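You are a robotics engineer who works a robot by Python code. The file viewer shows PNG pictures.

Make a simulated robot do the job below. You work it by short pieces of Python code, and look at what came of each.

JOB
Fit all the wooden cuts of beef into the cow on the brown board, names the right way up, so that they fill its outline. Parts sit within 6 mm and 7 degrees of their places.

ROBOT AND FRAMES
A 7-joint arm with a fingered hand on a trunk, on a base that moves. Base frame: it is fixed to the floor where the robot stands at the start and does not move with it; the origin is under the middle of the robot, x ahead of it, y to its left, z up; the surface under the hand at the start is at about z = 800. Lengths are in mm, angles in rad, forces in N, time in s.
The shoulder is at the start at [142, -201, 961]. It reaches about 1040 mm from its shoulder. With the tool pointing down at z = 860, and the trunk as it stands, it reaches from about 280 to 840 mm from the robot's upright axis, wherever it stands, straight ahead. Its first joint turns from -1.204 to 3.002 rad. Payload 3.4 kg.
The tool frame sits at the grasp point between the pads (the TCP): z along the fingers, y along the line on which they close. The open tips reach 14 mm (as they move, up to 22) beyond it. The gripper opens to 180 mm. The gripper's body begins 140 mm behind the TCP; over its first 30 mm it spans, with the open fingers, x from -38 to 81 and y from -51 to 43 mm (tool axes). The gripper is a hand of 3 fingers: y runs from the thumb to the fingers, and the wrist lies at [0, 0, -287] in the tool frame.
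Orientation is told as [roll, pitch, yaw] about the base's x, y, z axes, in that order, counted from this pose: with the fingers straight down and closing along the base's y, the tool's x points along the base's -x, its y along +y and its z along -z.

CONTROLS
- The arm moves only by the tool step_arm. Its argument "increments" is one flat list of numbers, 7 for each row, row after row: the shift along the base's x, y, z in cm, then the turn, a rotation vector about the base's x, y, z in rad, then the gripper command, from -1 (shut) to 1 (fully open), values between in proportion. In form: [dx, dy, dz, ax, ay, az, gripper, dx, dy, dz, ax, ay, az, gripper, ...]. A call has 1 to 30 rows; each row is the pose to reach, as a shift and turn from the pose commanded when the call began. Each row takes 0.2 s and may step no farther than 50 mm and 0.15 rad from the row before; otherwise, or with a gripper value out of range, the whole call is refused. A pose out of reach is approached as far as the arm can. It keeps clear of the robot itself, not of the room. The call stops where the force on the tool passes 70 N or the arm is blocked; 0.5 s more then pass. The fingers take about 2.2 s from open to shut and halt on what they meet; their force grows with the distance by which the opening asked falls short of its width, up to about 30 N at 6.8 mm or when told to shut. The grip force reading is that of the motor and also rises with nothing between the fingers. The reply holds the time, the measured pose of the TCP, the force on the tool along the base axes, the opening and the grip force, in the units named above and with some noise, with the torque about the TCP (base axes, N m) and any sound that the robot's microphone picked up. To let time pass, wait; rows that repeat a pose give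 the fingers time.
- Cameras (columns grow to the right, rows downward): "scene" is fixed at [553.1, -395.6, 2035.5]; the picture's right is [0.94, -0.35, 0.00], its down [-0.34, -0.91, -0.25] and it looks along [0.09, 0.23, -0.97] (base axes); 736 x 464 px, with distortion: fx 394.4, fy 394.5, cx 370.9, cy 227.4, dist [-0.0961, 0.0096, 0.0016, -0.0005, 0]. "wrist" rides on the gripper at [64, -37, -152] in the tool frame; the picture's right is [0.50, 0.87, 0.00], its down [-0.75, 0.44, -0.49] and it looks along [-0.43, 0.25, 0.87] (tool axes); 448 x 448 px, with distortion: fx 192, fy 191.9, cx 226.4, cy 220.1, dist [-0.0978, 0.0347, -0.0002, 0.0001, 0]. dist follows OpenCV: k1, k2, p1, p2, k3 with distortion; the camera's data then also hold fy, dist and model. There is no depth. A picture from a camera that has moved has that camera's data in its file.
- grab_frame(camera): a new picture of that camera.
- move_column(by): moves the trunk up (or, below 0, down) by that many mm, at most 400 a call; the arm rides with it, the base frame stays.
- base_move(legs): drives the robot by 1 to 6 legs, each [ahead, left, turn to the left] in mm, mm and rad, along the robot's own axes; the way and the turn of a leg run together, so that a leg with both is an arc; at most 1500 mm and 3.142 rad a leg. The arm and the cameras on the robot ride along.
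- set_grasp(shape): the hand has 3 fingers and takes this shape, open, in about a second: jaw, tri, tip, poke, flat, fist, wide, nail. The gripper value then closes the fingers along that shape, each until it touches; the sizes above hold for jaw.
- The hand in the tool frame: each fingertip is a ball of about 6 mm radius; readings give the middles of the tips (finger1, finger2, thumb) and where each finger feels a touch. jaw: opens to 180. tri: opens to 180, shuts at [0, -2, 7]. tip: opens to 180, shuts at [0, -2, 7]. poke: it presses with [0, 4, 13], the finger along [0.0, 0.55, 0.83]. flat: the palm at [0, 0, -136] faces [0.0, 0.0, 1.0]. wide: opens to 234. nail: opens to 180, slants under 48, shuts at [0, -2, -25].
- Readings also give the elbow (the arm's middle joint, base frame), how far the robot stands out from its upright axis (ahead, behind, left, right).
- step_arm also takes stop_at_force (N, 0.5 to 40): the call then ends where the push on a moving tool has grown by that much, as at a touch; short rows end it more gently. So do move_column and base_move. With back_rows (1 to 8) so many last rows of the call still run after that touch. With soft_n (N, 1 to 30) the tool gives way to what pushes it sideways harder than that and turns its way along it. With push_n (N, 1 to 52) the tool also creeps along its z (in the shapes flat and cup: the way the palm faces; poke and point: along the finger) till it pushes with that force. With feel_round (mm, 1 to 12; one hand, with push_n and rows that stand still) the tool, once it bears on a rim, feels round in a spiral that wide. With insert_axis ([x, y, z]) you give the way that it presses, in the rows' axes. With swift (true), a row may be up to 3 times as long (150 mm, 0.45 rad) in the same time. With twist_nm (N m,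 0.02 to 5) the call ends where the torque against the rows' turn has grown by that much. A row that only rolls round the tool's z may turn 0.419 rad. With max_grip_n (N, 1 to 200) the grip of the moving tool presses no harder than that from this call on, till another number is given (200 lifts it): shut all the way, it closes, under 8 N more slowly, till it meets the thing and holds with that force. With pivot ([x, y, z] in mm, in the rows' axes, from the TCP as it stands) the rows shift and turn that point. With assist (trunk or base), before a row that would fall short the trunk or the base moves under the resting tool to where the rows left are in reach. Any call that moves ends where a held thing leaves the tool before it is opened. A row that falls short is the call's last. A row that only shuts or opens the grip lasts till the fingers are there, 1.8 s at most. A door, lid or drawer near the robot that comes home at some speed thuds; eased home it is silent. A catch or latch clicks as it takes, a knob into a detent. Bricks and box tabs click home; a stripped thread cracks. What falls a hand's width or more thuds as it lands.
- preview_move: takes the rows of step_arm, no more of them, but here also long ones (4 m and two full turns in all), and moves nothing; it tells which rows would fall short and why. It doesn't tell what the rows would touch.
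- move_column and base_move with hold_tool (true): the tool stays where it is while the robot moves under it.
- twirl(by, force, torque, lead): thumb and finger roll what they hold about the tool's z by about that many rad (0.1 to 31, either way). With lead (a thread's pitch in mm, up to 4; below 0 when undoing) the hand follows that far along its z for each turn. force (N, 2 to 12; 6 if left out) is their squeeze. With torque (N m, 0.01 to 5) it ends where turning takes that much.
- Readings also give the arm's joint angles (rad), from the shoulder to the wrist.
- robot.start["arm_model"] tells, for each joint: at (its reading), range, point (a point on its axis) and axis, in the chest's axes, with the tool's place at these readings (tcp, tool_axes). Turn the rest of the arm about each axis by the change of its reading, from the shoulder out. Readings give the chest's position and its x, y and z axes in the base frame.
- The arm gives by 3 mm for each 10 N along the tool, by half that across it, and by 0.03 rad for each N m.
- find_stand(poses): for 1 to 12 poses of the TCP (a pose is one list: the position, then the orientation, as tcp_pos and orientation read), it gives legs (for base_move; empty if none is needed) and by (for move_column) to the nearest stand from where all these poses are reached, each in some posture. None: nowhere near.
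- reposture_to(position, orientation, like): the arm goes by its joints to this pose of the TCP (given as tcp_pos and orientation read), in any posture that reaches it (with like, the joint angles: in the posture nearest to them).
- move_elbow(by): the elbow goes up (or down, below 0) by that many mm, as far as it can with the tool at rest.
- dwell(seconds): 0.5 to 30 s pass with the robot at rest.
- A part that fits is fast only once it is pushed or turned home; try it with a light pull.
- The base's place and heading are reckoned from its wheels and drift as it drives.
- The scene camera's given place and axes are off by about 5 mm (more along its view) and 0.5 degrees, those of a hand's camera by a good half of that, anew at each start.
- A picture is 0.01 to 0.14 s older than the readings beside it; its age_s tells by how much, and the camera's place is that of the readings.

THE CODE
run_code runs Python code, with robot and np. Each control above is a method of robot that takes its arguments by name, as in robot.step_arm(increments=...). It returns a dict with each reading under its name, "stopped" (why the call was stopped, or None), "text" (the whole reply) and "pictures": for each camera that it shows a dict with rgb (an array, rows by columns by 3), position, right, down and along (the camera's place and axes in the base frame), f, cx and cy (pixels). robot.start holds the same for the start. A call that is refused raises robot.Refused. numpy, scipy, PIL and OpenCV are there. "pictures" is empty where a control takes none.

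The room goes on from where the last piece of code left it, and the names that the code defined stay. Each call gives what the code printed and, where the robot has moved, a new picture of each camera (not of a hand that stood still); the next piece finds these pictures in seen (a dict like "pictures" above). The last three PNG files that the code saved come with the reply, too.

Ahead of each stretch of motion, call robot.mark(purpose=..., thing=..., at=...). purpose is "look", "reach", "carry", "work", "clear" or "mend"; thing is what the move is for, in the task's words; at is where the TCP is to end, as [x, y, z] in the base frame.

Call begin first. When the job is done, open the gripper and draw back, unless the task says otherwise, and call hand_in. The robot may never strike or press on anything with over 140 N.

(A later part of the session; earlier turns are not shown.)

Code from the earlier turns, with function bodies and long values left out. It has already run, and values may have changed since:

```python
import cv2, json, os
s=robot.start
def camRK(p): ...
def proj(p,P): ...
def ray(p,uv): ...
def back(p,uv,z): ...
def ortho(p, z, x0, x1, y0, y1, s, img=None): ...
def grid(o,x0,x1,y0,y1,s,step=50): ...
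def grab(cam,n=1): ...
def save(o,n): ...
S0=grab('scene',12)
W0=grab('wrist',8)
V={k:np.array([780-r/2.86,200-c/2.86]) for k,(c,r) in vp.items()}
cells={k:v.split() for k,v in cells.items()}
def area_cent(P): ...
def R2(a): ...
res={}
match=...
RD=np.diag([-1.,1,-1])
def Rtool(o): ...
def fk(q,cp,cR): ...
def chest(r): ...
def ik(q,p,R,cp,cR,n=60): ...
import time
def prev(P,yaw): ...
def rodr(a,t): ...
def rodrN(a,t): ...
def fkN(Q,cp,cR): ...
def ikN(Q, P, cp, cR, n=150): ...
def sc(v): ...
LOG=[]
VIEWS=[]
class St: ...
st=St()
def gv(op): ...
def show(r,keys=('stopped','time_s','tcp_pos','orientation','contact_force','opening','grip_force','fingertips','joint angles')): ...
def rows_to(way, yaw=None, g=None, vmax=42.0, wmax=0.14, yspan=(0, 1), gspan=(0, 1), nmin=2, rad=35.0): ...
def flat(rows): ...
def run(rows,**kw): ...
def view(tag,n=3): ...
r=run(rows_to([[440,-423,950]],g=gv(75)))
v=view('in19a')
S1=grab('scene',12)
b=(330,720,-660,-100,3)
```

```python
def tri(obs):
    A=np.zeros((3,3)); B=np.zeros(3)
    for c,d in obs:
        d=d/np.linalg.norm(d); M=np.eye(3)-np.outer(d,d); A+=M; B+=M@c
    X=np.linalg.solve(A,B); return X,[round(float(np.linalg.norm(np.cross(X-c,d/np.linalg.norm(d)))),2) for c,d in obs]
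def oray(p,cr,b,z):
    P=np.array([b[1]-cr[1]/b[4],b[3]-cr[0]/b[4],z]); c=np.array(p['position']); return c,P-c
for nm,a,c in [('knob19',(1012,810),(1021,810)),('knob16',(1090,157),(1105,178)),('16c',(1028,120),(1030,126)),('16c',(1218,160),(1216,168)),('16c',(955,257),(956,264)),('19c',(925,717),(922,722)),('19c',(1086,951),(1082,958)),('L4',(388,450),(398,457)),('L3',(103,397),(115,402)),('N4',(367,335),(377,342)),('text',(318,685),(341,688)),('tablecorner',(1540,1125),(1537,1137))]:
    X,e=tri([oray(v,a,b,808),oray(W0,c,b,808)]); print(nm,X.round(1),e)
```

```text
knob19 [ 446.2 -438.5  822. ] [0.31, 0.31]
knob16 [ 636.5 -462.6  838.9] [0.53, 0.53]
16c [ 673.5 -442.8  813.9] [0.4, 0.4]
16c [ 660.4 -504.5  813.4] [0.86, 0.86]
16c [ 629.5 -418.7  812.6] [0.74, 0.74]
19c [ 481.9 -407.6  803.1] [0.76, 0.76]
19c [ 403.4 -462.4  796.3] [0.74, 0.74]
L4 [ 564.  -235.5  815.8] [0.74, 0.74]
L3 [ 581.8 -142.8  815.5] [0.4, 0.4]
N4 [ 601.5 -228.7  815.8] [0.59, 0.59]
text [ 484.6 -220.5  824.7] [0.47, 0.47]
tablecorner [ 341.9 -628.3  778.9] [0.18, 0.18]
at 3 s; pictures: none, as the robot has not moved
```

```python
r=run(rows_to([[444.5,-438,868]],g=gv(42))); show(r)
v2=view('in19b'); print(v2['position'])
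save(cv2.resize(v2['rgb'],None,fx=3,fy=3,interpolation=cv2.INTER_CUBIC),'a.png')
b=(330,720,-660,-100,3)
save(grid(ortho(v2,812,*b),*b),'b.png')
```

```text
{'stopped': None, 'time_s': 4.5, 'tcp_pos': [442.4, -437.4, 869.2], 'orientation': [0.002, 0.001, -0.001], 'contact_force': [0.7, 0.7, -0.5], 'opening': 37.2, 'grip_force': 0.1, 'fingertips': [[17.3, 9.5, 5.5], [-16.9, 9.7, 4.6], [0.7, -21.8, 5.6]], 'joint angles': [0.845, 2.019, -0.208, 1.934, -1.107, 1.644, 1.812]}
[ 381.  -471.4 1020.8]
at 5 s; pictures: scene, wrist, a.png, b.png
```

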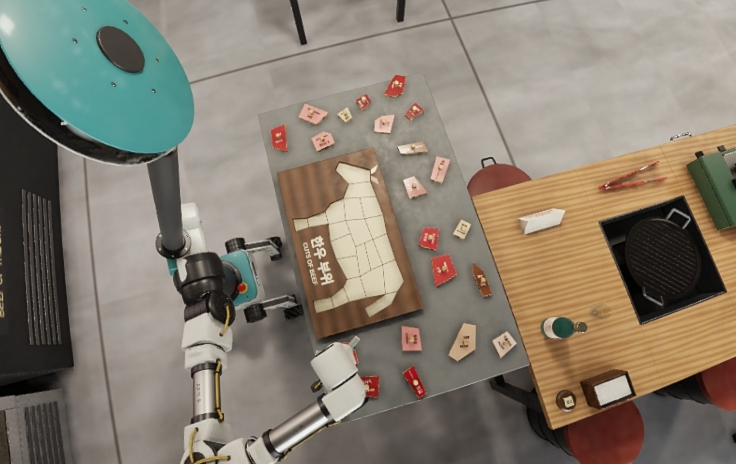

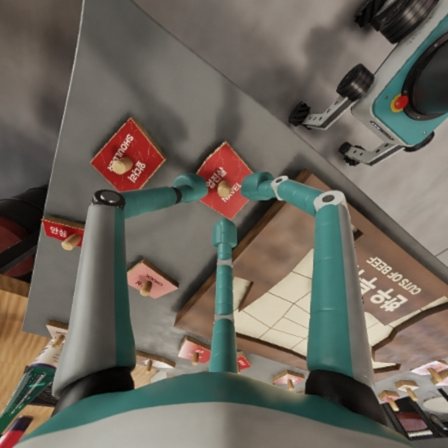

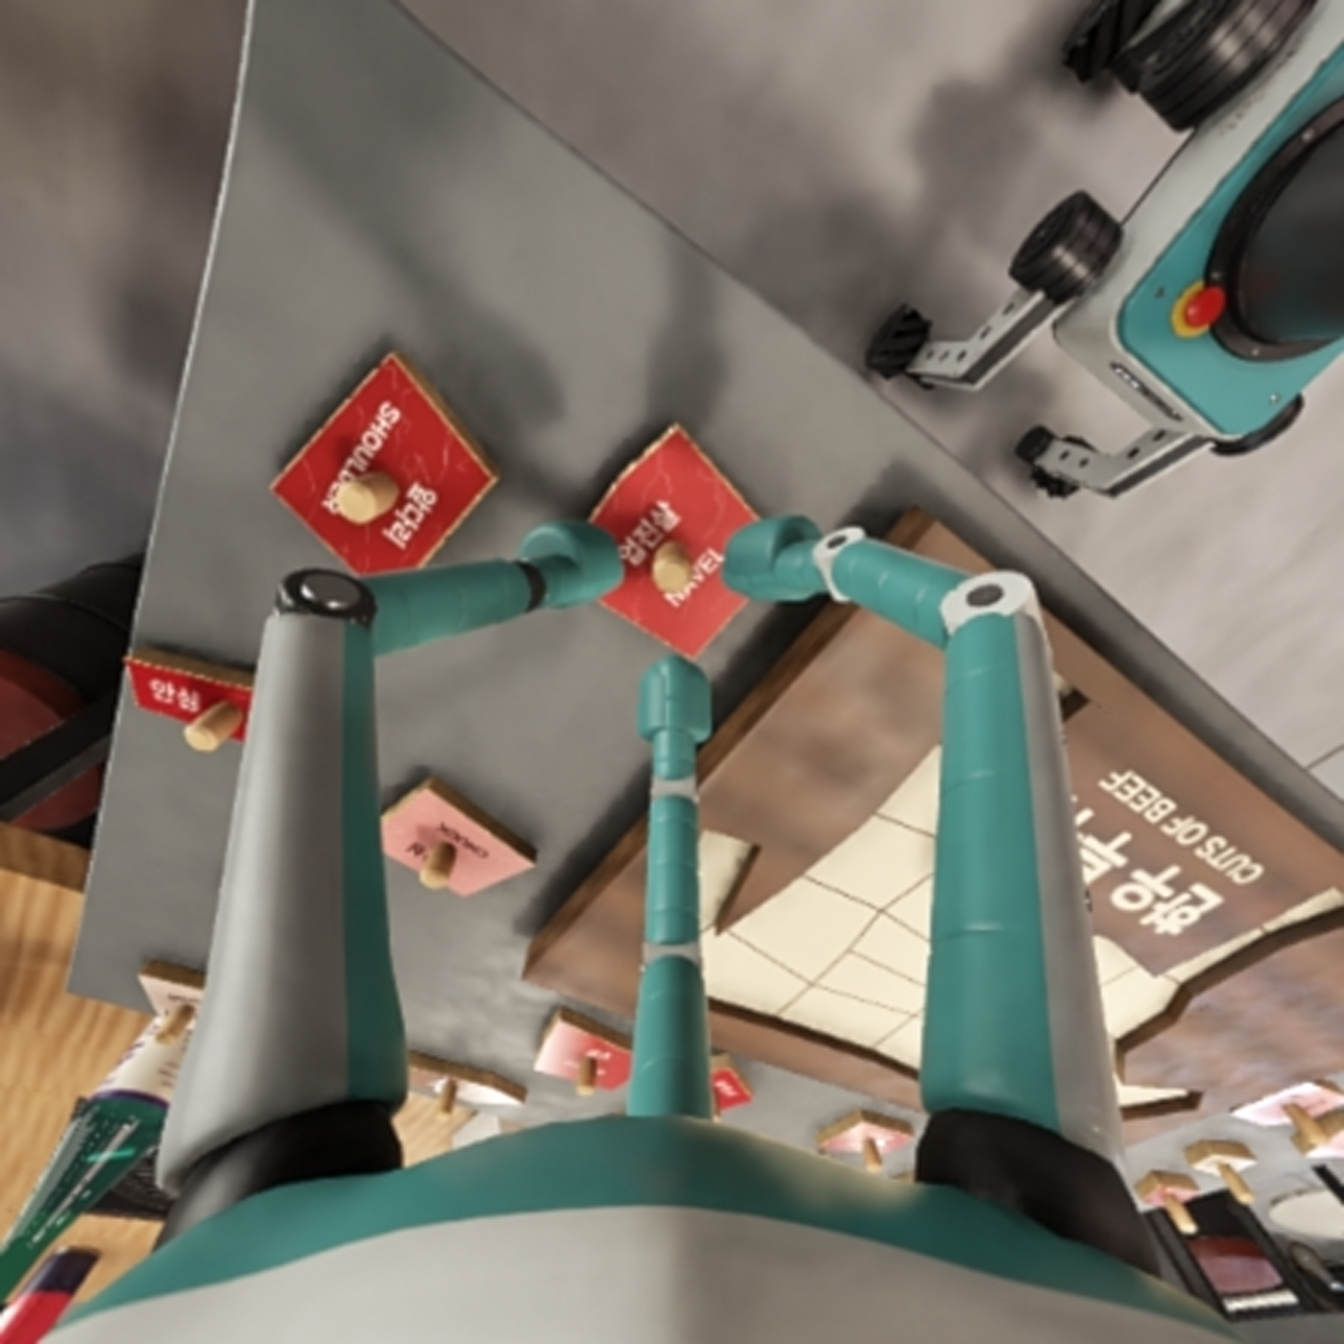

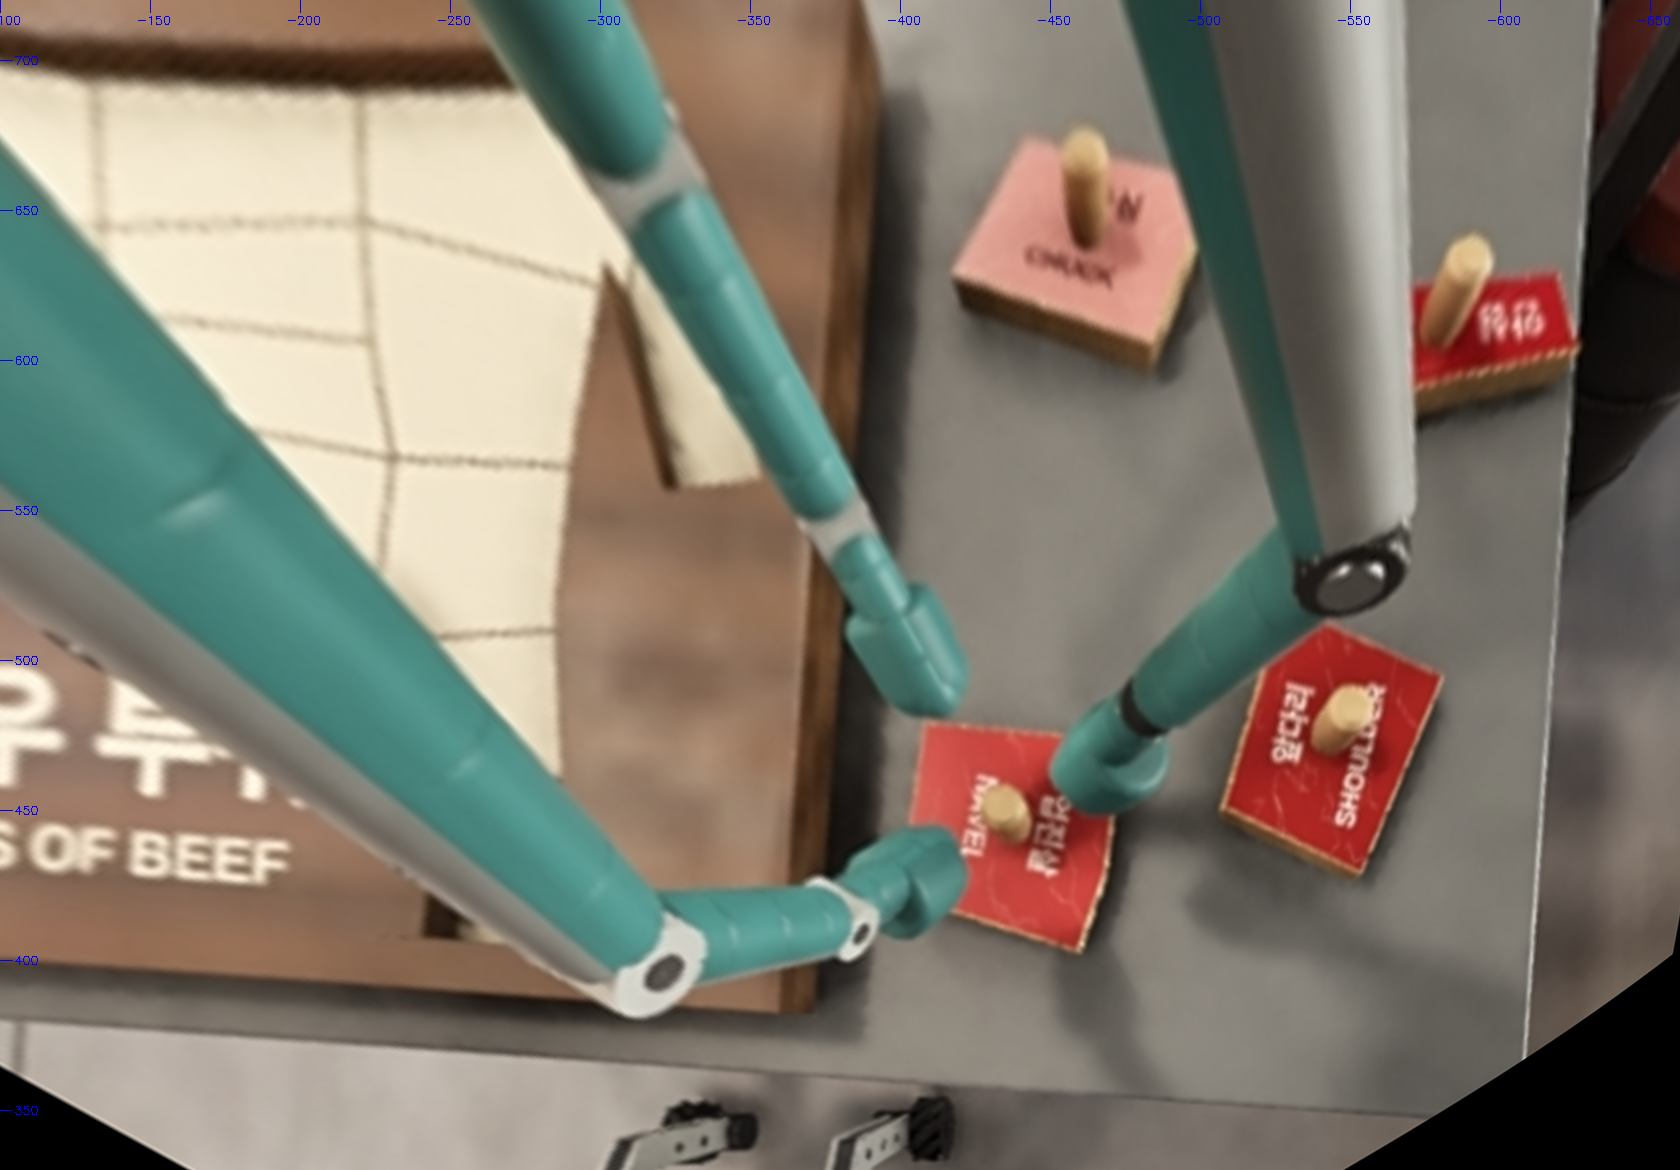

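```python
src=r'''
from scipy import ndimage as ndi
from scipy.sparse import lil_matrix
import scipy.linalg as sla
VN=list(V.keys()); VI={n:i for i,n in enumerate(VN)}
CI={}
for n,vs in cells.items():
    ii=[VI[x] for x in vs]
    if area_cent(np.array([V[x] for x in vs]))[0]<0: ii=ii[::-1]
    CI[n]=np.array(ii)            # counter-clockwise
cnt={}
for n,ii in CI.items():
    for a,b_ in zip(ii,np.roll(ii,-1)): cnt.setdefault((min(a,b_),max(a,b_)),[]).append((a,b_,n))
LINES=np.array([e[0][:2] for e in cnt.values() if len(e)==2]); OUT=np.array([e[0][:2] for e in cnt.values() if len(e)==1])
nx={a:b_ for a,b_ in OUT}; OI=[OUT[0,0]]
while nx[OI[-1]]!=OI[0]: OI.append(nx[OI[-1]])
OI=np.array(OI); OUT=np.c_[OI,np.roll(OI,-1)]
RED={1,5,6,7,11,12,14,19,20,21}; BROWN={9,15}
def rv(w):
    t=np.sqrt(w@w)
    return np.eye(3) if t<1e-12 else rodr(w/t,t)
def Rz(a): return np.array([[np.cos(a),-np.sin(a),0],[np.sin(a),np.cos(a),0],[0,0,1.]])
def offs(A,B,d):
    t=(B-A)/np.linalg.norm(B-A,axis=1,keepdims=True); n=np.c_[t[:,1],-t[:,0]]; return A+n*d,B+n*d
def offpoly(Pg,d):
    t=np.roll(Pg,-1,0)-Pg; t/=np.linalg.norm(t,axis=1,keepdims=True); n=np.c_[t[:,1],-t[:,0]]; m=np.roll(n,1,0)
    return Pg+d*(n+m)/(1+(n*m).sum(1))[:,None]
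def sdist(Pg,Q):
    A=Pg[None]; E=(np.roll(Pg,-1,0)-Pg)[None]; D=Q[:,None]-A
    t=np.clip((D*E).sum(2)/(E*E).sum(2),0,1); d=np.linalg.norm(D-t[...,None]*E,axis=2).min(1)
    c=((A[...,1]>Q[:,None,1])!=((A+E)[...,1]>Q[:,None,1]))&(D[...,0]<E[...,0]*D[...,1]/(E[...,1]+1e-12))
    return np.where(c.sum(1)%2==1,-d,d)
def z3(A,z): return np.c_[A,np.full(len(A),z)]
def toB(b,p): return Rz(b[2])@(p-PIV)+PIV+np.array([b[0],b[1],0])
def fromB(b,p): return Rz(-b[2])@(p-PIV-np.array([b[0],b[1],0]))+PIV
PIV=np.array([600.,-100,0])
def campose(v,P):
    R,c=v['R0'],v['c0']
    if v['kind']=='wrist':
        M=P['M']; c=c+R.T@M[3:]; R=rv(M[:3])@R
        b=P[v['B']]; c=toB(b,c); R=R@Rz(b[2]).T
    C=P[v['C']]; return R@rv(C[:3]).T,c+C[3:]
def camkeys(v): return [v['C']]+(['M',v['B']] if v['kind']=='wrist' else [])
def cam(v,P=None):
    R,c=campose(v,PAR if P is None else P); q={k:v[k] for k in('f','fy','cx','cy','dist','rgb')}
    q.update(right=R[0],down=R[1],along=R[2],position=c); return q
def toolpose(v,P):
    R,c=campose(v,P); M=P['M']; R=rv(M[:3]).T@R; c=c-R.T@M[3:]
    Rt=R.T@RCT; return Rt@RD.T,c-Rt@CT      # rotation counted from straight down, TCP
def piecepose(k,key,v,P):
    x=P[key]
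    if key[0]=='T': return Rz(x[2]),np.array([x[0],x[1],P['zt'][0]])
    if key[0]=='P': return Rz(x[2]),np.array([x[0],x[1],P['zp'][0]])
    if key[0]=='F': return rv(np.array([x[4],x[5],0]))@Rz(x[2]),np.array([x[0],x[1],x[3]])
    Rt,t=toolpose(v,P); return Rt@rv(np.array([x[4],x[5],0]))@Rz(x[2]),t+Rt@np.array([x[0],x[1],x[3]])
def local(k,P): return P['V'].reshape(-1,2)[CI[match[k][0]]]-C0[k]
def bcorn(P):
    b=P['bo']; return b[:2]+(np.array([[1,1],[-1,1],[-1,-1],[1,-1]])*b[3:5])@R2(b[2]).T
def edges(obj,v,P):
    W=P['V'].reshape(-1,2)
    if obj[0]=='line': return z3(W[LINES[:,0]],P['zf'][0]),z3(W[LINES[:,1]],P['zf'][0])
    if obj[0] in('rimtop','rimbot','rimwall'):
        A,B=offs(W[OUT[:,0]],W[OUT[:,1]],P['dr'][0]); z=P['zf'][0] if obj[0]=='rimbot' else P['zr'][0]; return z3(A,z),z3(B,z)
    if obj[0]=='bout':
        A=z3(bcorn(P),P['zr'][0]); return A,np.roll(A,-1,0)
    k,key=obj[1:]; L=local(k,P); A,B=offs(L,np.roll(L,-1,0),-P['dpr' if k in RED|BROWN else 'dpl'][0])
    R,t=piecepose(k,key,v,P); return z3(A,0)@R.T+t,z3(B,0)@R.T+t
def objkeys(obj):
    if obj[0]=='line': return ['V','zf']
    if obj[0]=='rimbot': return ['V','zf','dr']
    if obj[0] in('rimtop','rimwall'): return ['V','zr','dr']
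    if obj[0]=='bout': return ['bo','zr']
    return ['V',obj[2],'dpr' if obj[1] in RED|BROWN else 'dpl']+{'T':['zt'],'P':['zp']}.get(obj[2][0],[])
def resid(o,P):
    v=o['v']; R,c=campose(v,P); A,B=edges(o['obj'],v,P); i=o['i']
    n=np.cross((A[i]-c)@R.T,(B[i]-c)@R.T); d=(n*o['m']).sum(1)/np.hypot(n[:,0],n[:,1])*v['f']
    if v['kind']=='scene' and o['obj'][0]=='piece': d=d+P['sb'][0 if o['obj'][1] in RED|BROWN else 1]
    elif o['obj'][0]=='piece': d=d+P['wb'][0 if o['obj'][1] in RED|BROWN else 1]
    elif o['obj'][0] in('rimtop','rimbot'): d=d+P['rb'][0]
    return d/o['sig']
def handmask(v):
    if 'mask' in v: return v['mask']
    im=v['rgb']; m=np.zeros(im.shape[:2],np.uint8)
    if v['kind']=='wrist':
        teal=((im[...,1]-im[...,0]>14)&(im[...,2]-im[...,0]>8)).astype(np.uint8); teal[:120]=0; teal[:165,330:]=0
        teal=cv2.morphologyEx(teal,cv2.MORPH_OPEN,np.ones((2,2),np.uint8))
        hz=cv2.morphologyEx(teal,cv2.MORPH_CLOSE,np.ones((1,19),np.uint8)); hz[:,205:245]=teal[:,205:245]
        m=np.maximum(hz,teal); op=v['r']['opening']; w=np.interp(op,[10,40,75,180],[0,4,22,34])
        for pg in ([(95-w,187),(130-w*.7,187),(129,260),(139,370),(130,385),(44,410),(73-w*.6,300)],[(310+w*.7,187),(347+w,187),(364+w*.6,300),(386,405),(303,380),(306,330),(313+w*.3,250)],
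                   [(215,238),(235,238),(238,375),(209,375)],[(0,448),(0,436),(60,398),(130,380),(224,368),(310,380),(380,398),(448,440),(448,448)]):
            cv2.fillPoly(m,[np.round(pg).astype(np.int32)],1)
        if op<60: cv2.circle(m,(int(np.interp(op,[12,37],[265,279])),184),9,1,-1)
        m=cv2.dilate(m,np.ones((5,5),np.uint8))
    else:
        if 'occ' in v: m=v['occ'].astype(np.uint8)
    m[:4]=1; m[-4:]=1; m[:,:4]=1; m[:,-4:]=1
    v['mask']=m; return m
def knobpos(k,key,v,P):
    R,t=piecepose(k,key,v,P); return R@np.r_[KN[k],0]+t
def visible(X,v,c,obj,P):
    ok=np.ones(len(X),bool); px=np.linalg.norm(X-c,axis=1)/v['f']
    def at(z): return (X+(c-X)*((z-X[:,2])/(c[2]-X[:,2]))[:,None])[:,:2]
    W=P['V'].reshape(-1,2); zr=P['zr'][0]; zx=X[:,2].mean()
    if obj[0]=='line': ok&=(sdist(W[OI],at(zr))<-2*px)&(sdist(W[OI],X[:,:2])<-3*px)
    if obj[0]=='rimbot': ok&=sdist(W[OI],at(zr))<-0.5
    if obj[0]=='piece' and obj[2][0]=='T': ok&=sdist(bcorn(P),at(zr))>2*px
    for k,key in v['state'].items():
        R,t=piecepose(k,key,v,P); kp=R@np.r_[KN[k],0]+t
        if t[2]+KH>zx+1:
            a,b=at(max(t[2],zx)),at(t[2]+KH); e=b-a; d=kp[:2]-a; u=np.clip((d*e).sum(1)/((e*e).sum(1)+1e-9),0,1)
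            ok&=np.linalg.norm(d-u[:,None]*e,axis=1)>KR+2.0*px
        if obj[0]=='piece' and obj[1]==k: continue
        if t[2]>zx+5 or (key[0]!='T' and obj[0] in('line','rimbot')):
            Pg=(z3(offpoly(local(k,P),-GAP),0)@R.T+t)[:,:2]
            if np.linalg.norm(at(t[2])-t[:2],axis=1).min()>110: continue
            for z in np.linspace(max(t[2]-TH,zx),t[2],3): ok&=sdist(Pg,at(z))>1.8*px
        elif key[0]!='T' and obj[0] in('rimtop','rimwall'):
            Pg=(z3(offpoly(local(k,P),-GAP),0)@R.T+t)[:,:2]
            ok&=(sdist(Pg,at(t[2]))>3*px)&(sdist(Pg,X[:,:2])>3*px+3)
    return ok
def feat(v,name):
    if name not in v:
        im=v['rgb'].astype(np.float32)
        v[name]={'L':lambda:im.mean(2),'RG':lambda:im[...,0]-im[...,1],'BR':lambda:300*(im[...,0]-im[...,1])/(im.sum(2)+30)}[name]()
    return v[name]
def measure(v,obj,rng_=3.0,P=None):
    P=PAR if P is None else P; q=cam(v,P); c=q['position']; A,B=edges(obj,v,P); mask=handmask(v); H,Wd=mask.shape
    Rc,K,dist,_=camRK(q); ss=np.arange(-rng_-2,rng_+2.01,0.25); I=[];U=[];SG=[]
    Xs=[];Es=[]
    for i,(a,b) in enumerate(zip(A,B)):
        Lm=np.linalg.norm(b-a); pa=(np.array([a,b,(a+b)/2])-c)@Rc.T
        if obj[0]!='bout' and (pa[2,2]<40 or np.hypot(*pa[2,:2])/pa[2,2]>1.5): continue
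        px=np.linalg.norm(pa[2])/v['f']; mg=max(4.5,2.3*px)
        if obj[0]=='bout': px=1.5
        if Lm<2*mg+2*px: continue
        nrm=np.array([(b-a)[1],-(b-a)[0],0])/Lm; facing=-(c-(a+b)/2)@nrm   # >0: the camera is on the inner side
        if obj[0] in('rimtop','rimbot','rimwall'):
            hw=facing*(P['zr'][0]-P['zf'][0])/(c[2]-a[2])/px
            if obj[0]=='rimtop' and hw>0.1: continue
            if obj[0]=='rimbot' and hw<=0.1: continue
            if obj[0]=='rimwall' and hw<3.5: continue
        t=np.arange(mg,Lm-mg,px*0.7)/Lm; Xs.append(a+(b-a)*t[:,None]); Es.append(np.full(len(t),i))
    if not Xs: return None
    X=np.concatenate(Xs); E=np.concatenate(Es); pa=(X-c)@Rc.T
    ok=(pa[:,2]>40)&(np.hypot(pa[:,0],pa[:,1])<1.45*pa[:,2])&((c[2]-X[:,2])>0.42*np.linalg.norm(X-c,axis=1))
    X=X[ok];E=E[ok]
    if len(X)==0: return None
    T=(B-A)[E]; T/=np.linalg.norm(T,axis=1,keepdims=True); u=proj(q,X); tt=proj(q,X+T*0.5)-u; tt/=np.linalg.norm(tt,axis=1,keepdims=True)
    N=np.c_[-tt[:,1],tt[:,0]]; o=proj(q,X+np.c_[T[:,1],-T[:,0],0*T[:,0]]*.5)-u; N*=np.sign((N*o).sum(1))[:,None]
    ok=visible(X,v,c,obj,P)
    for d in(-2,0,2):
        w=np.round(u+d*N).astype(int); ins=(w[:,0]>=0)&(w[:,0]<Wd)&(w[:,1]>=0)&(w[:,1]<H)
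        ok&=ins; ok[ins]&=mask[w[ins,1],w[ins,0]]==0
    if ok.sum()<4: return None
    idx=np.nonzero(ok)[0]; G=(u[idx,None]+ss[None,:,None]*N[idx,None]).astype(np.float32)
    if obj[0]=='piece': F=feat(v,'RG' if obj[1] in RED else 'BR' if obj[1] in BROWN else 'L')
    elif obj[0]=='bout': F=v['rgb'].astype(np.float32)
    else: F=feat(v,'L')
    PR=cv2.remap(F,G[...,0],G[...,1],cv2.INTER_CUBIC)
    brk=np.nonzero((np.diff(idx)>1)|(np.diff(E[idx])!=0))[0]+1
    for seg in np.split(np.arange(len(idx)),brk):
        if len(seg)<4: continue
        for bn in np.array_split(seg,max(1,int(round(len(seg)/(11 if obj[0]!='bout' else 25))))):
            pr=PR[bn].mean(0)
            if obj[0]=='line': g=-ndi.gaussian_filter1d(pr,2.5)+ndi.gaussian_filter1d(pr,7,mode='nearest'); thr=2.0
            else:
                g=ndi.gaussian_filter1d(pr,2,order=1,axis=0,mode='nearest')*4
                if obj[0]=='bout': g=np.linalg.norm(g,axis=1); thr=8
                elif obj[0]=='rimwall': thr=7
                else: g=-g; thr=9
            pk=np.nonzero((g[1:-1]>g[:-2])&(g[1:-1]>=g[2:])&(g[1:-1]>thr)&(np.abs(ss[1:-1])<=rng_))[0]+1
            if len(pk)==0: continue
            j=pk[np.argmax(g[pk]*np.exp(-0.5*(ss[pk]/(0.8*rng_))**2))]
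            d=ss[j]+0.25*0.5*(g[j-1]-g[j+1])/(g[j-1]-2*g[j]+g[j+1])
            m=idx[bn[len(bn)//2]]; I.append(E[m]); U.append(u[m]+d*N[m])
            SG.append({'line':0.15,'rimtop':0.25,'rimbot':0.3,'rimwall':0.35,'bout':0.35,'piece':0.25}[obj[0]]*np.sqrt(max(1,10/len(bn))))
    if not I: return None
    U=np.array(U); n=cv2.undistortPointsIter(U.reshape(-1,1,2),K,dist,None,None,(3,100,1e-9)).reshape(-1,2)
    return dict(v=v,obj=obj,i=np.array(I),u=U,m=np.c_[n,np.ones(len(n))],sig=np.array(SG))
def measure_view(v,rng_=3.0,board=True,pieces=None,maxd=420):
    obs=[]
    if board: obs+=[measure(v,(t,),rng_) for t in('line','rimtop','rimbot','rimwall','bout')]
    R,c=campose(v,PAR)
    for k,key in v['state'].items():
        if pieces is not None and k not in pieces: continue
        if v['kind']=='wrist' and np.linalg.norm((piecepose(k,key,v,PAR)[1]-c)[:2])>maxd: continue
        obs.append(measure(v,('piece',k,key),rng_))
    return [o for o in obs if o is not None]
def solve(obs,free,iters=4,cs=2.0,cov=False):
    free=[k for k in dict.fromkeys(free)]; off={}; n=0
    for k in free: off[k]=n; n+=len(PAR[k])
    for it in range(iters):
        Hh=np.zeros((n,n)); g=np.zeros(n)
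        for k in free:
            m,sg=PRI[k]; sl=slice(off[k],off[k]+len(m)); Hh[sl,sl]+=np.diag(1/sg**2); g[sl]+=(PAR[k]-m)/sg**2
        for o in obs:
            ks=[k for k in dict.fromkeys(camkeys(o['v'])+objkeys(o['obj'])+(['sb','wb'] if o['obj'][0]=='piece' else ['rb'])) if k in off]
            r0=resid(o,PAR); o['r']=r0
            if not ks: continue
            cols=[];J=[]
            for k in ks:
                x=PAR[k]; js=range(len(x))
                if k=='V':
                    vi=np.unique(CI[match[o['obj'][1]][0]] if o['obj'][0]=='piece' else (LINES if o['obj'][0]=='line' else OUT)[o['i']]); js=np.r_[2*vi,2*vi+1]
                for j in js:
                    x[j]+=1e-5; J.append((resid(o,PAR)-r0)/1e-5); x[j]-=1e-5; cols.append(off[k]+j)
            J=np.array(J); w=1/(1+(r0/cs)**2); cols=np.array(cols)
            Hh[np.ix_(cols,cols)]+=(J*w)@J.T; g[cols]+=(J*w)@r0
        dx=-np.linalg.solve(Hh,g)
        for k in free: PAR[k]=PAR[k]+dx[off[k]:off[k]+len(PAR[k])]
    for o in obs: o['r']=resid(o,PAR)
    if cov:
        sd=np.sqrt(np.diag(np.linalg.inv(Hh))); return {k:sd[off[k]:off[k]+len(PAR[k])] for k in free}
def setp(k,m,sg):
    PAR[k]=np.array(m,float).ravel().copy(); PRI[k]=(PAR[k].copy(),np.broadcast_to(np.array(sg,float),PAR[k].shape).copy())
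def stats(obs):
    d={}
    for o in obs: d.setdefault(o['obj'][0],[]).append(o['r']*o['sig'])
    return {k:(len(np.concatenate(x)),round(float(np.median(np.abs(np.concatenate(x)))*1.48),2)) for k,x in d.items()}
def draw(v,obs,box=None,z=4,knobs=True):
    q=cam(v); box=box or (0,0,v['rgb'].shape[1],v['rgb'].shape[0])
    im=cv2.resize(np.clip(v['rgb'][box[1]:box[3],box[0]:box[2]],0,255).astype(np.uint8),None,fx=z,fy=z,interpolation=cv2.INTER_CUBIC)
    def T(u): return np.round(((u-box[:2]+.5)*z-.5)*8).astype(np.int32)
    for o in obs:
        if o['v'] is not v: continue
        A,B=edges(o['obj'],v,PAR)
        for i in np.unique(o['i']): cv2.polylines(im,[T(proj(q,np.linspace(A[i],B[i],8)))],False,(0,60,255),1,cv2.LINE_AA,3)
        for u,r_ in zip(o['u'],o.get('r',np.zeros(len(o['u'])))): cv2.circle(im,tuple(T(u).tolist()),16,(0,255,0) if abs(r_)<2.5 else (255,0,255),-1,cv2.LINE_AA,3)
        if knobs and o['obj'][0]=='piece':
            R,t=piecepose(*o['obj'][1:],v,PAR); a=np.linspace(0,2*np.pi,25)
            for h in(0,KH): cv2.polylines(im,[T(proj(q,np.c_[KN[o['obj'][1]][0]+KR*np.cos(a),KN[o['obj'][1]][1]+KR*np.sin(a),0*a+h]@R.T+t))],False,(0,255,255),1,cv2.LINE_AA,3)
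    return im
'''
open('lib.py','w').write(src); exec(src)
PAR={}; PRI={}; KH=25.; KR=6.5; TH=12.; GAP=1.5
RCT=camRK(W0)[0]@Rtool(s['orientation']); CT=np.array([64.,-37,-152])
cS=np.array(S1['position']); k_=(cS[2]-815)/(cS[2]-806)
V['G1']=np.array([780-892/2.86,200-1333/2.86]); V['G2']=np.array([780-893/2.86,200-1430/2.86])
Vw=np.array([cS[:2]+(V[n]-cS[:2])*k_ for n in VN])
setp('V',Vw,6); C0={k:area_cent(Vw[CI[match[k][0]]])[1] for k in match}; KN={k:np.zeros(2) for k in match}
for k,m,sg in [('zf',815,4),('zr',824,4),('zt',812,3),('zp',827,4),('dr',0,1.5),('dpr',2.5,2),('dpl',1.5,2),('sb',[0,0],.3),('wb',[0,0],.15),('rb',0,.2)]: setp(k,m,sg)
k2=(cS[2]-824)/(cS[2]-806); bc=np.array([[780-r_/2.86,200-c_/2.86] for c_,r_ in [(110,35),(35,997),(1628,1120),(1703,157)]]); bc=cS[:2]+(bc-cS[:2])*k2
e1=bc[0]-bc[1]+bc[3]-bc[2]; e2=bc[0]-bc[3]+bc[1]-bc[2]
setp('bo',[*bc.mean(0),np.arctan2(e1[1],e1[0]),np.linalg.norm(e1)/4,np.linalg.norm(e2)/4],[8,8,.03,5,5])
for k in match: setp('T%d'%k,[*(cS[:2]+(res[k][1]-cS[:2])*(cS[2]-812)/(cS[2]-808)),np.radians(match[k][1])],[10,10,.2])
setp('M',np.zeros(6),[.005]*3+[2.5]*3); setp('B0',np.zeros(3),[1e-3,1e-3,1e-6]); setp('CS',np.zeros(6),[.01]*3+[5,5,8])
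STATE={k:'T%d'%k for k in match}; st.B='B0'
def prep_scene(p):
    p['R0'],_,_,p['c0']=camRK(p); p['kind']='scene'; p['C']='CS'; p['state']=dict(STATE); return p
def prep(p,cmd):
    R,_,_,c=camRK(p); Rt=R.T@RCT
    p['tcps']=np.array([c-Rt@CT,p['r']['tcp_pos'],cmd]); p['cmd']=np.array(cmd)
    p['R0']=R; p['c0']=p['tcps'].mean(0)+Rt@CT; p['kind']='wrist'; p['B']=st.B; p['state']=dict(STATE)
    p['C']='C%d'%sum(k[0]=='C' for k in PAR); setp(p['C'],np.zeros(6),[.0015]*3+[.9]*3); return p
prep_scene(S1); prep(W0,s['tcp_pos']); prep(v,[440,-423,950]); prep(v2,[444.5,-438,868])
occ=np.zeros(S1['rgb'].shape[:2],np.uint8); cv2.fillPoly(occ,[np.array([(298,335),(358,326),(372,410),(298,440)])],1); S1['occ']=occ
t0=time.time()
for rg in(2,1.5):
    ob=measure_view(S1,rg); solve(ob,['V','bo']+['T%d'%k for k in match]+['dpr','dpl'],3); print(stats(ob))
print(time.time()-t0,PAR['dpr'],PAR['dpl'])
save(draw(S1,ob,(250,60,540,430),4.5),'a.png')
ob2=measure_view(v2,5); save(draw(v2,ob2,None,3.5),'b.png')
```

```text
{'line': (46, 0.03), 'rimtop': (24, 0.06), 'rimbot': (31, 0.1), 'bout': (59, 0.33), 'piece': (122, 0.07)}
{'line': (48, 0.03), 'rimtop': (24, 0.07), 'rimbot': (31, 0.06), 'bout': (61, 0.24), 'piece': (124, 0.08)}
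1.6143274307250977 [0.83135052] [0.20602122]
at 5 s; pictures: a.png, b.png
```

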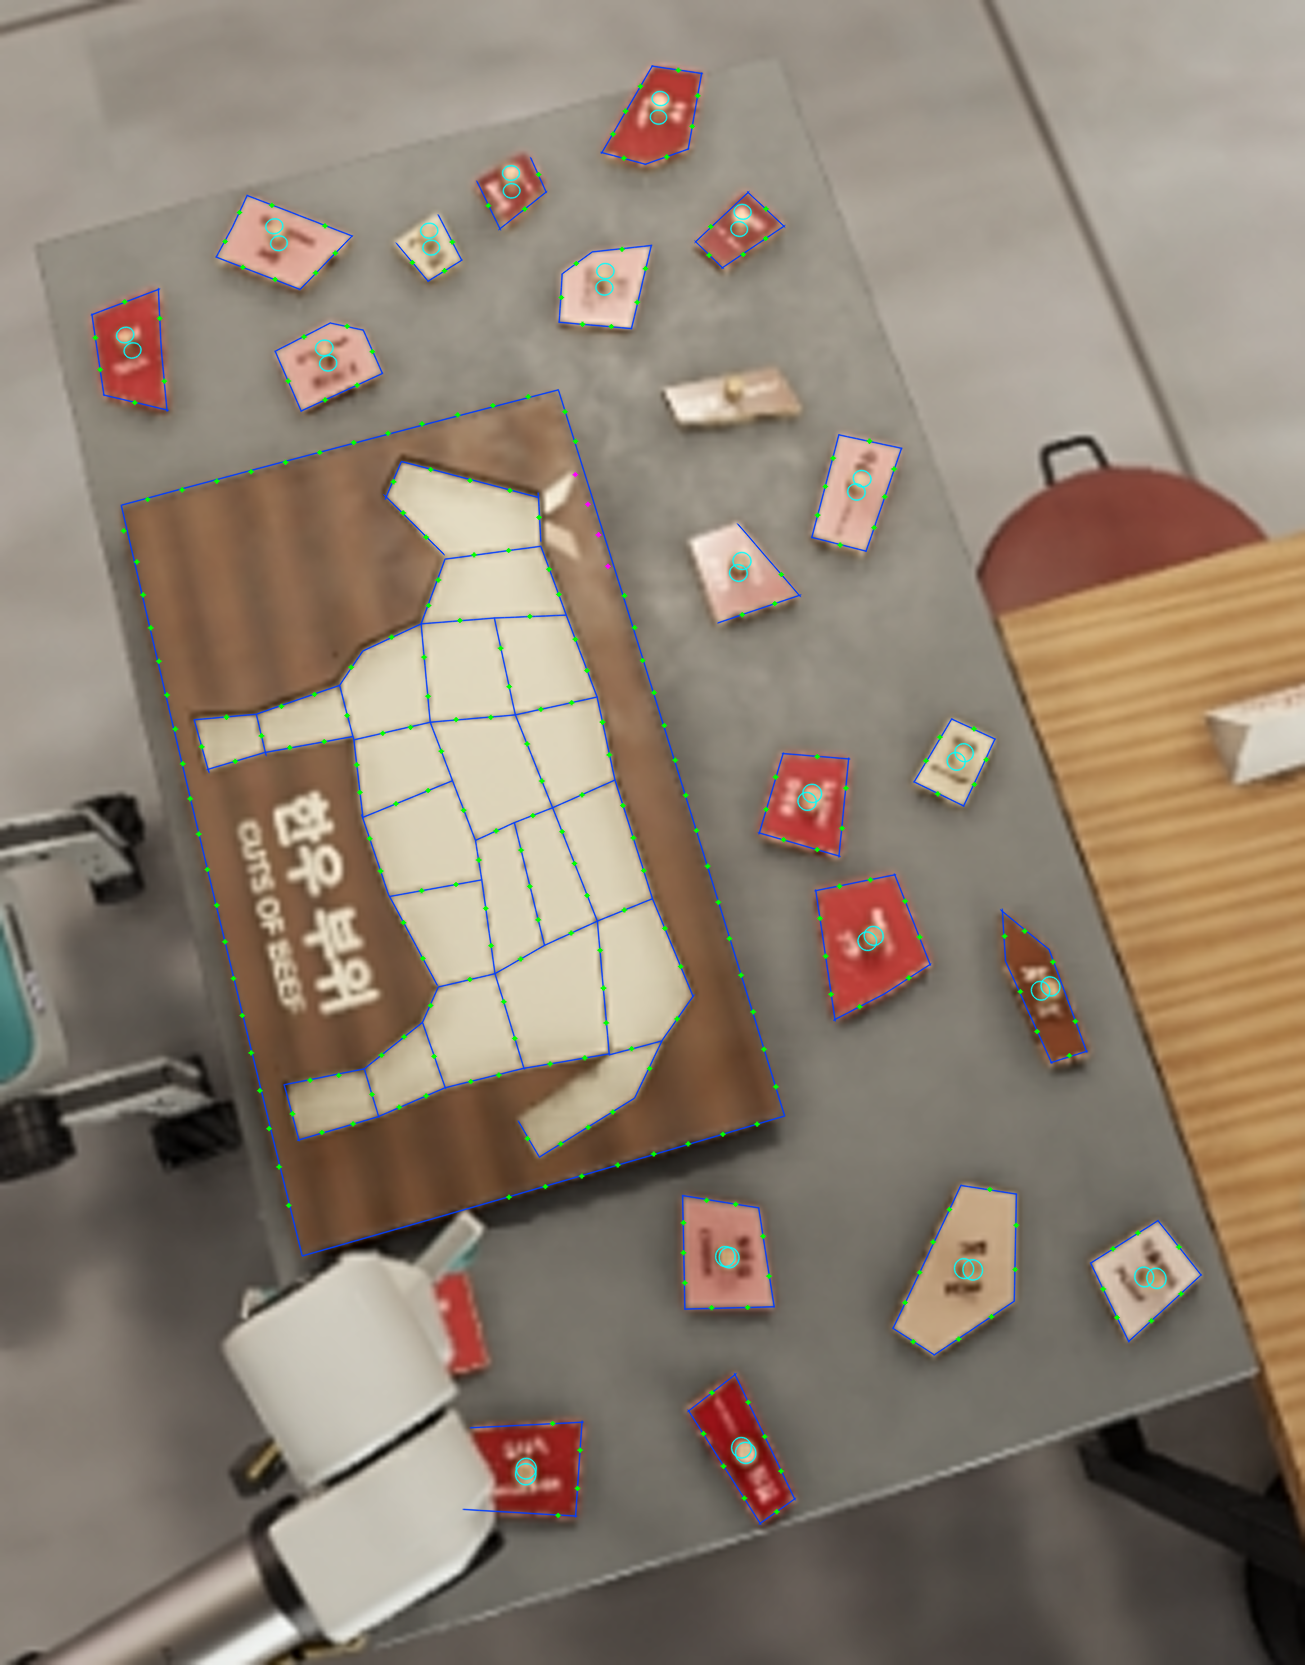

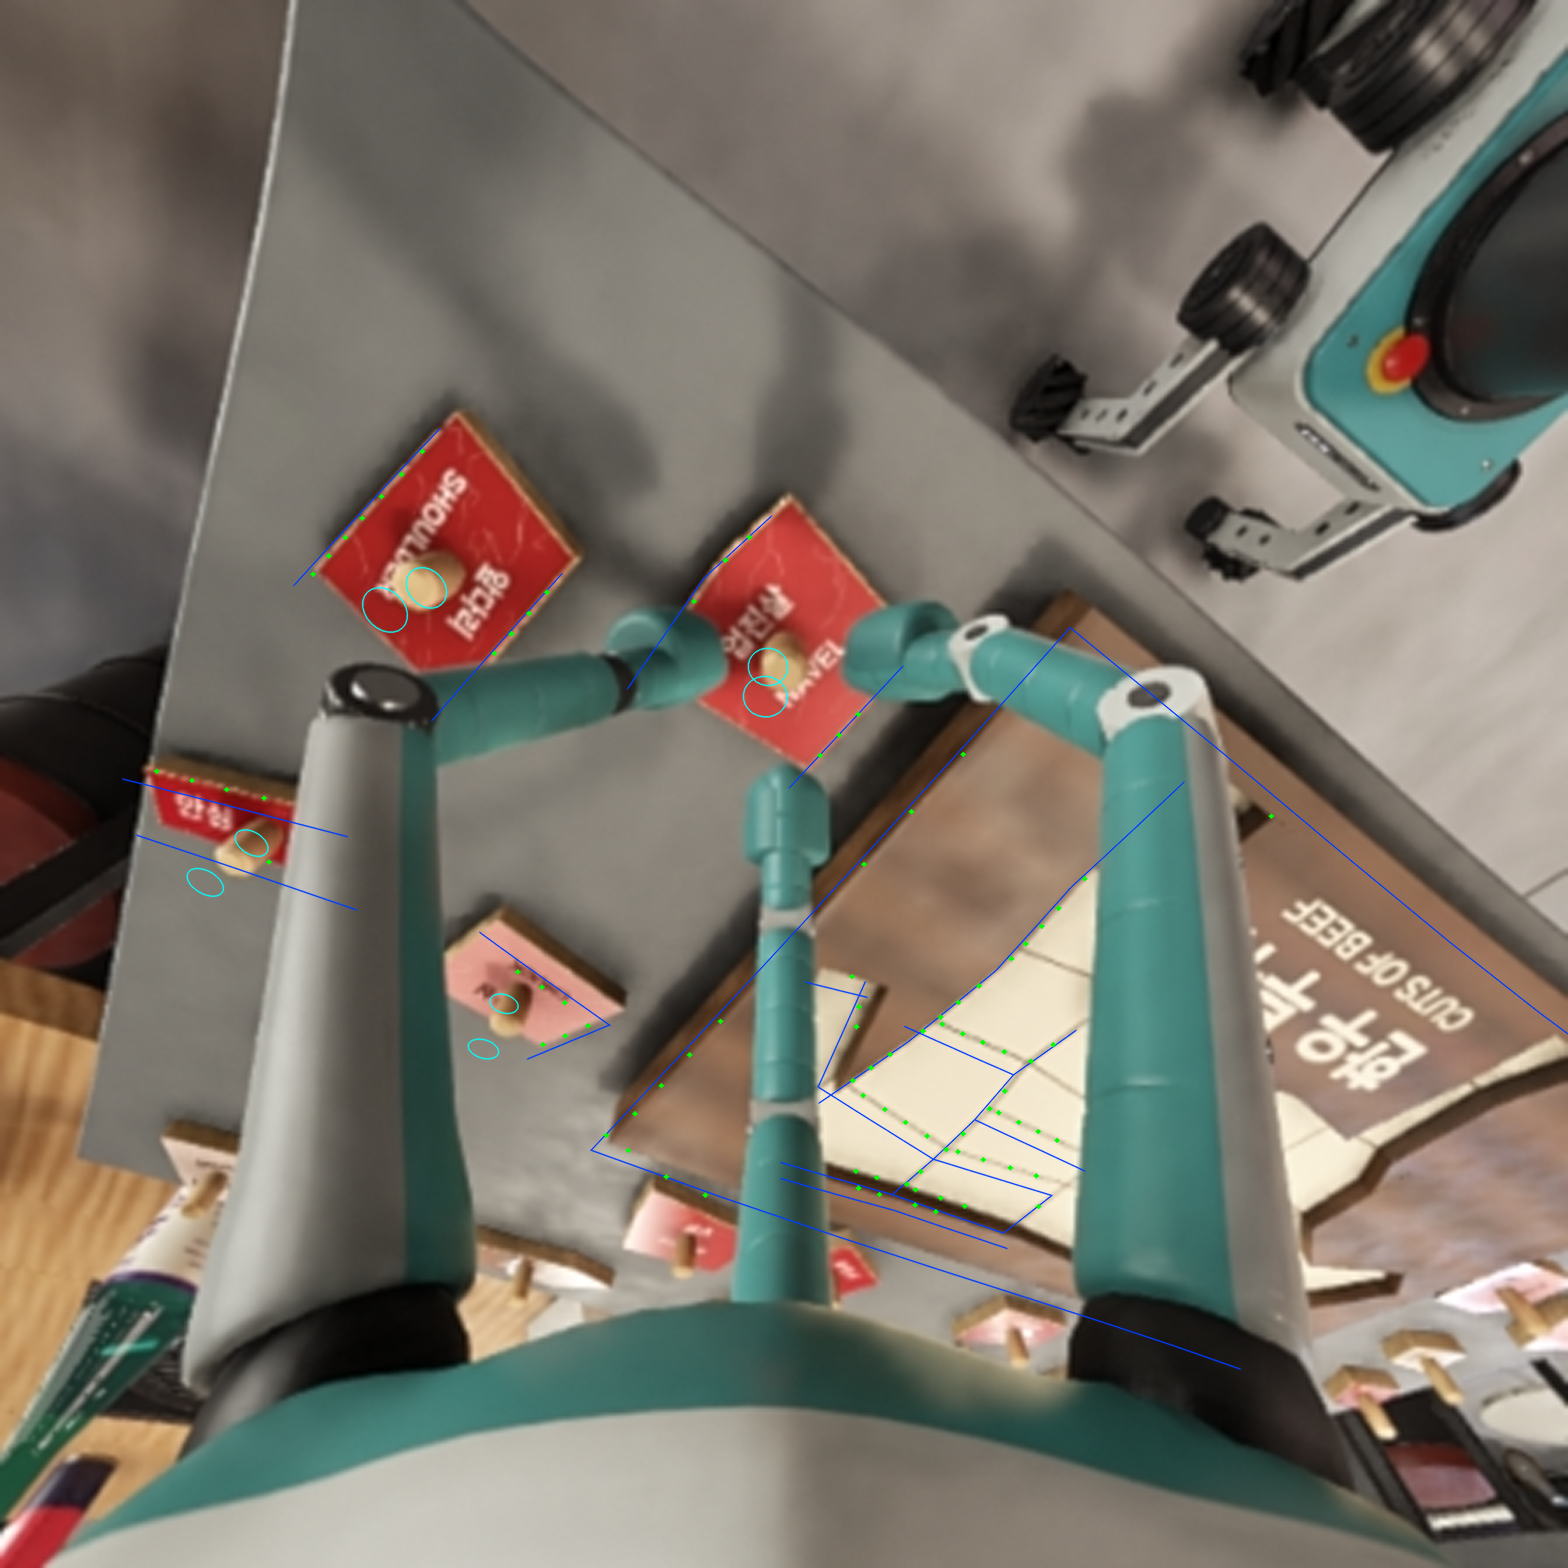

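```python
S0.pop('frames',None); prep_scene(S0)
occ=np.zeros(S1['rgb'].shape[:2],np.uint8); cv2.fillPoly(occ,[np.array([(298,316),(330,293),(340,300),(312,328),(328,385),(270,400),(270,320)])],1); S0['occ']=occ
ob=measure_view(S0,2); solve(ob,['T19','T20'],3)
sh=np.array([-9.,4.5])
PAR['V']=(PAR['V'].reshape(-1,2)+sh).ravel(); PAR['bo'][:2]+=sh; PAR['CS'][3:5]+=sh
for k in match: PAR['T%d'%k][:2]+=sh; C0[k]=C0[k]+sh
for k in ['V','bo']+['T%d'%k for k in match]: PRI[k]=(PAR[k].copy(),PRI[k][1]*3)
PRI['CS']=(np.zeros(6),np.array([.01]*3+[6,6,9]))
AV=[S0,S1,W0,v,v2]
Tk=['T%d'%k for k in match]
for rg in(4,2.5,1.5,1.5):
    ob=sum([measure_view(x,rg if x['kind']=='wrist' else 1.5) for x in AV],[])
    sd=solve(ob,['V','bo','zf','zr','zt','dr','dpr','dpl','sb','wb','rb','M']+Tk+[x['C'] for x in AV],4,cov=True); print(stats(ob))
np.set_printoptions(suppress=True,linewidth=160,precision=4)
for k in ['bo','zf','zr','zt','dr','dpr','dpl','sb','wb','rb','M','CS','T19','T20']+[x['C'] for x in AV[2:]]: print(k,PAR[k],sd[k])
save(draw(v2,ob,(20,80,448,380),4),'a.png'); save(draw(W0,ob,(80,100,380,360),5.5),'b.png'); save(draw(v,ob,(80,100,420,360),5),'c.png')
```

```text
{'line': (205, 0.05), 'rimtop': (100, 0.07), 'rimbot': (109, 0.21), 'bout': (216, 0.25), 'piece': (388, 0.08), 'rimwall': (16, 0.12)}
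{'line': (206, 0.05), 'rimtop': (100, 0.08), 'rimbot': (113, 0.2), 'bout': (217, 0.25), 'piece': (390, 0.08), 'rimwall': (17, 0.14)}
{'line': (206, 0.05), 'rimtop': (96, 0.07), 'rimbot': (116, 0.2), 'bout': (216, 0.25), 'piece': (388, 0.08), 'rimwall': (18, 0.13)}
{'line': (207, 0.05), 'rimtop': (98, 0.07), 'rimbot': (116, 0.2), 'bout': (216, 0.25), 'piece': (386, 0.08), 'rimwall': (17, 0.12)}
bo [ 568.4624 -103.0563   -0.0729  167.2336  276.2321] [1.8493 1.8616 0.0037 0.6191 1.0367]
zf [815.6386] [1.6858]
zr [825.1186] [1.6721]
zt [809.6534] [1.6923]
dr [-0.0224] [0.2434]
dpr [1.2137] [0.167]
dpl [-0.0561] [0.3201]
sb [-0.0994  0.1344] [0.057  0.0991]
wb [-0.0892 -0.0097] [0.1001 0.1244]
rb [0.072] [0.0743]
M [ 0.0027  0.0007 -0.0012  1.26    1.021  -0.9202] [0.0012 0.0021 0.0032 1.8401 1.7233 1.8086]
CS [ 0.0091  0.0125  0.0071  7.4044 -6.4641 -4.7202] [0.0023 0.003  0.0036 3.7873 3.1275 4.253 ]
T19 [ 444.7206 -438.0973   -1.7193] [2.6917 2.6783 0.0069]
T20 [ 475.7117 -543.2795    1.4095] [2.7986 2.8185 0.006 ]
C1 [-0.0011 -0.0003  0.0012  0.6457  0.1611  0.269 ] [0.001  0.0011 0.0009 0.6304 0.6175 0.6866]
C2 [ 0.0001  0.0004 -0.001  -0.3753 -0.0462  0.1196] [0.001  0.0011 0.0009 0.5621 0.5552 0.545 ]
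C3 [ 0.0011 -0.0003 -0.0004 -0.3028  0.0533 -0.2192] [0.001  0.0011 0.0009 0.574  0.5724 0.6205]
at 5 s; pictures: a.png, b.png, c.png
```

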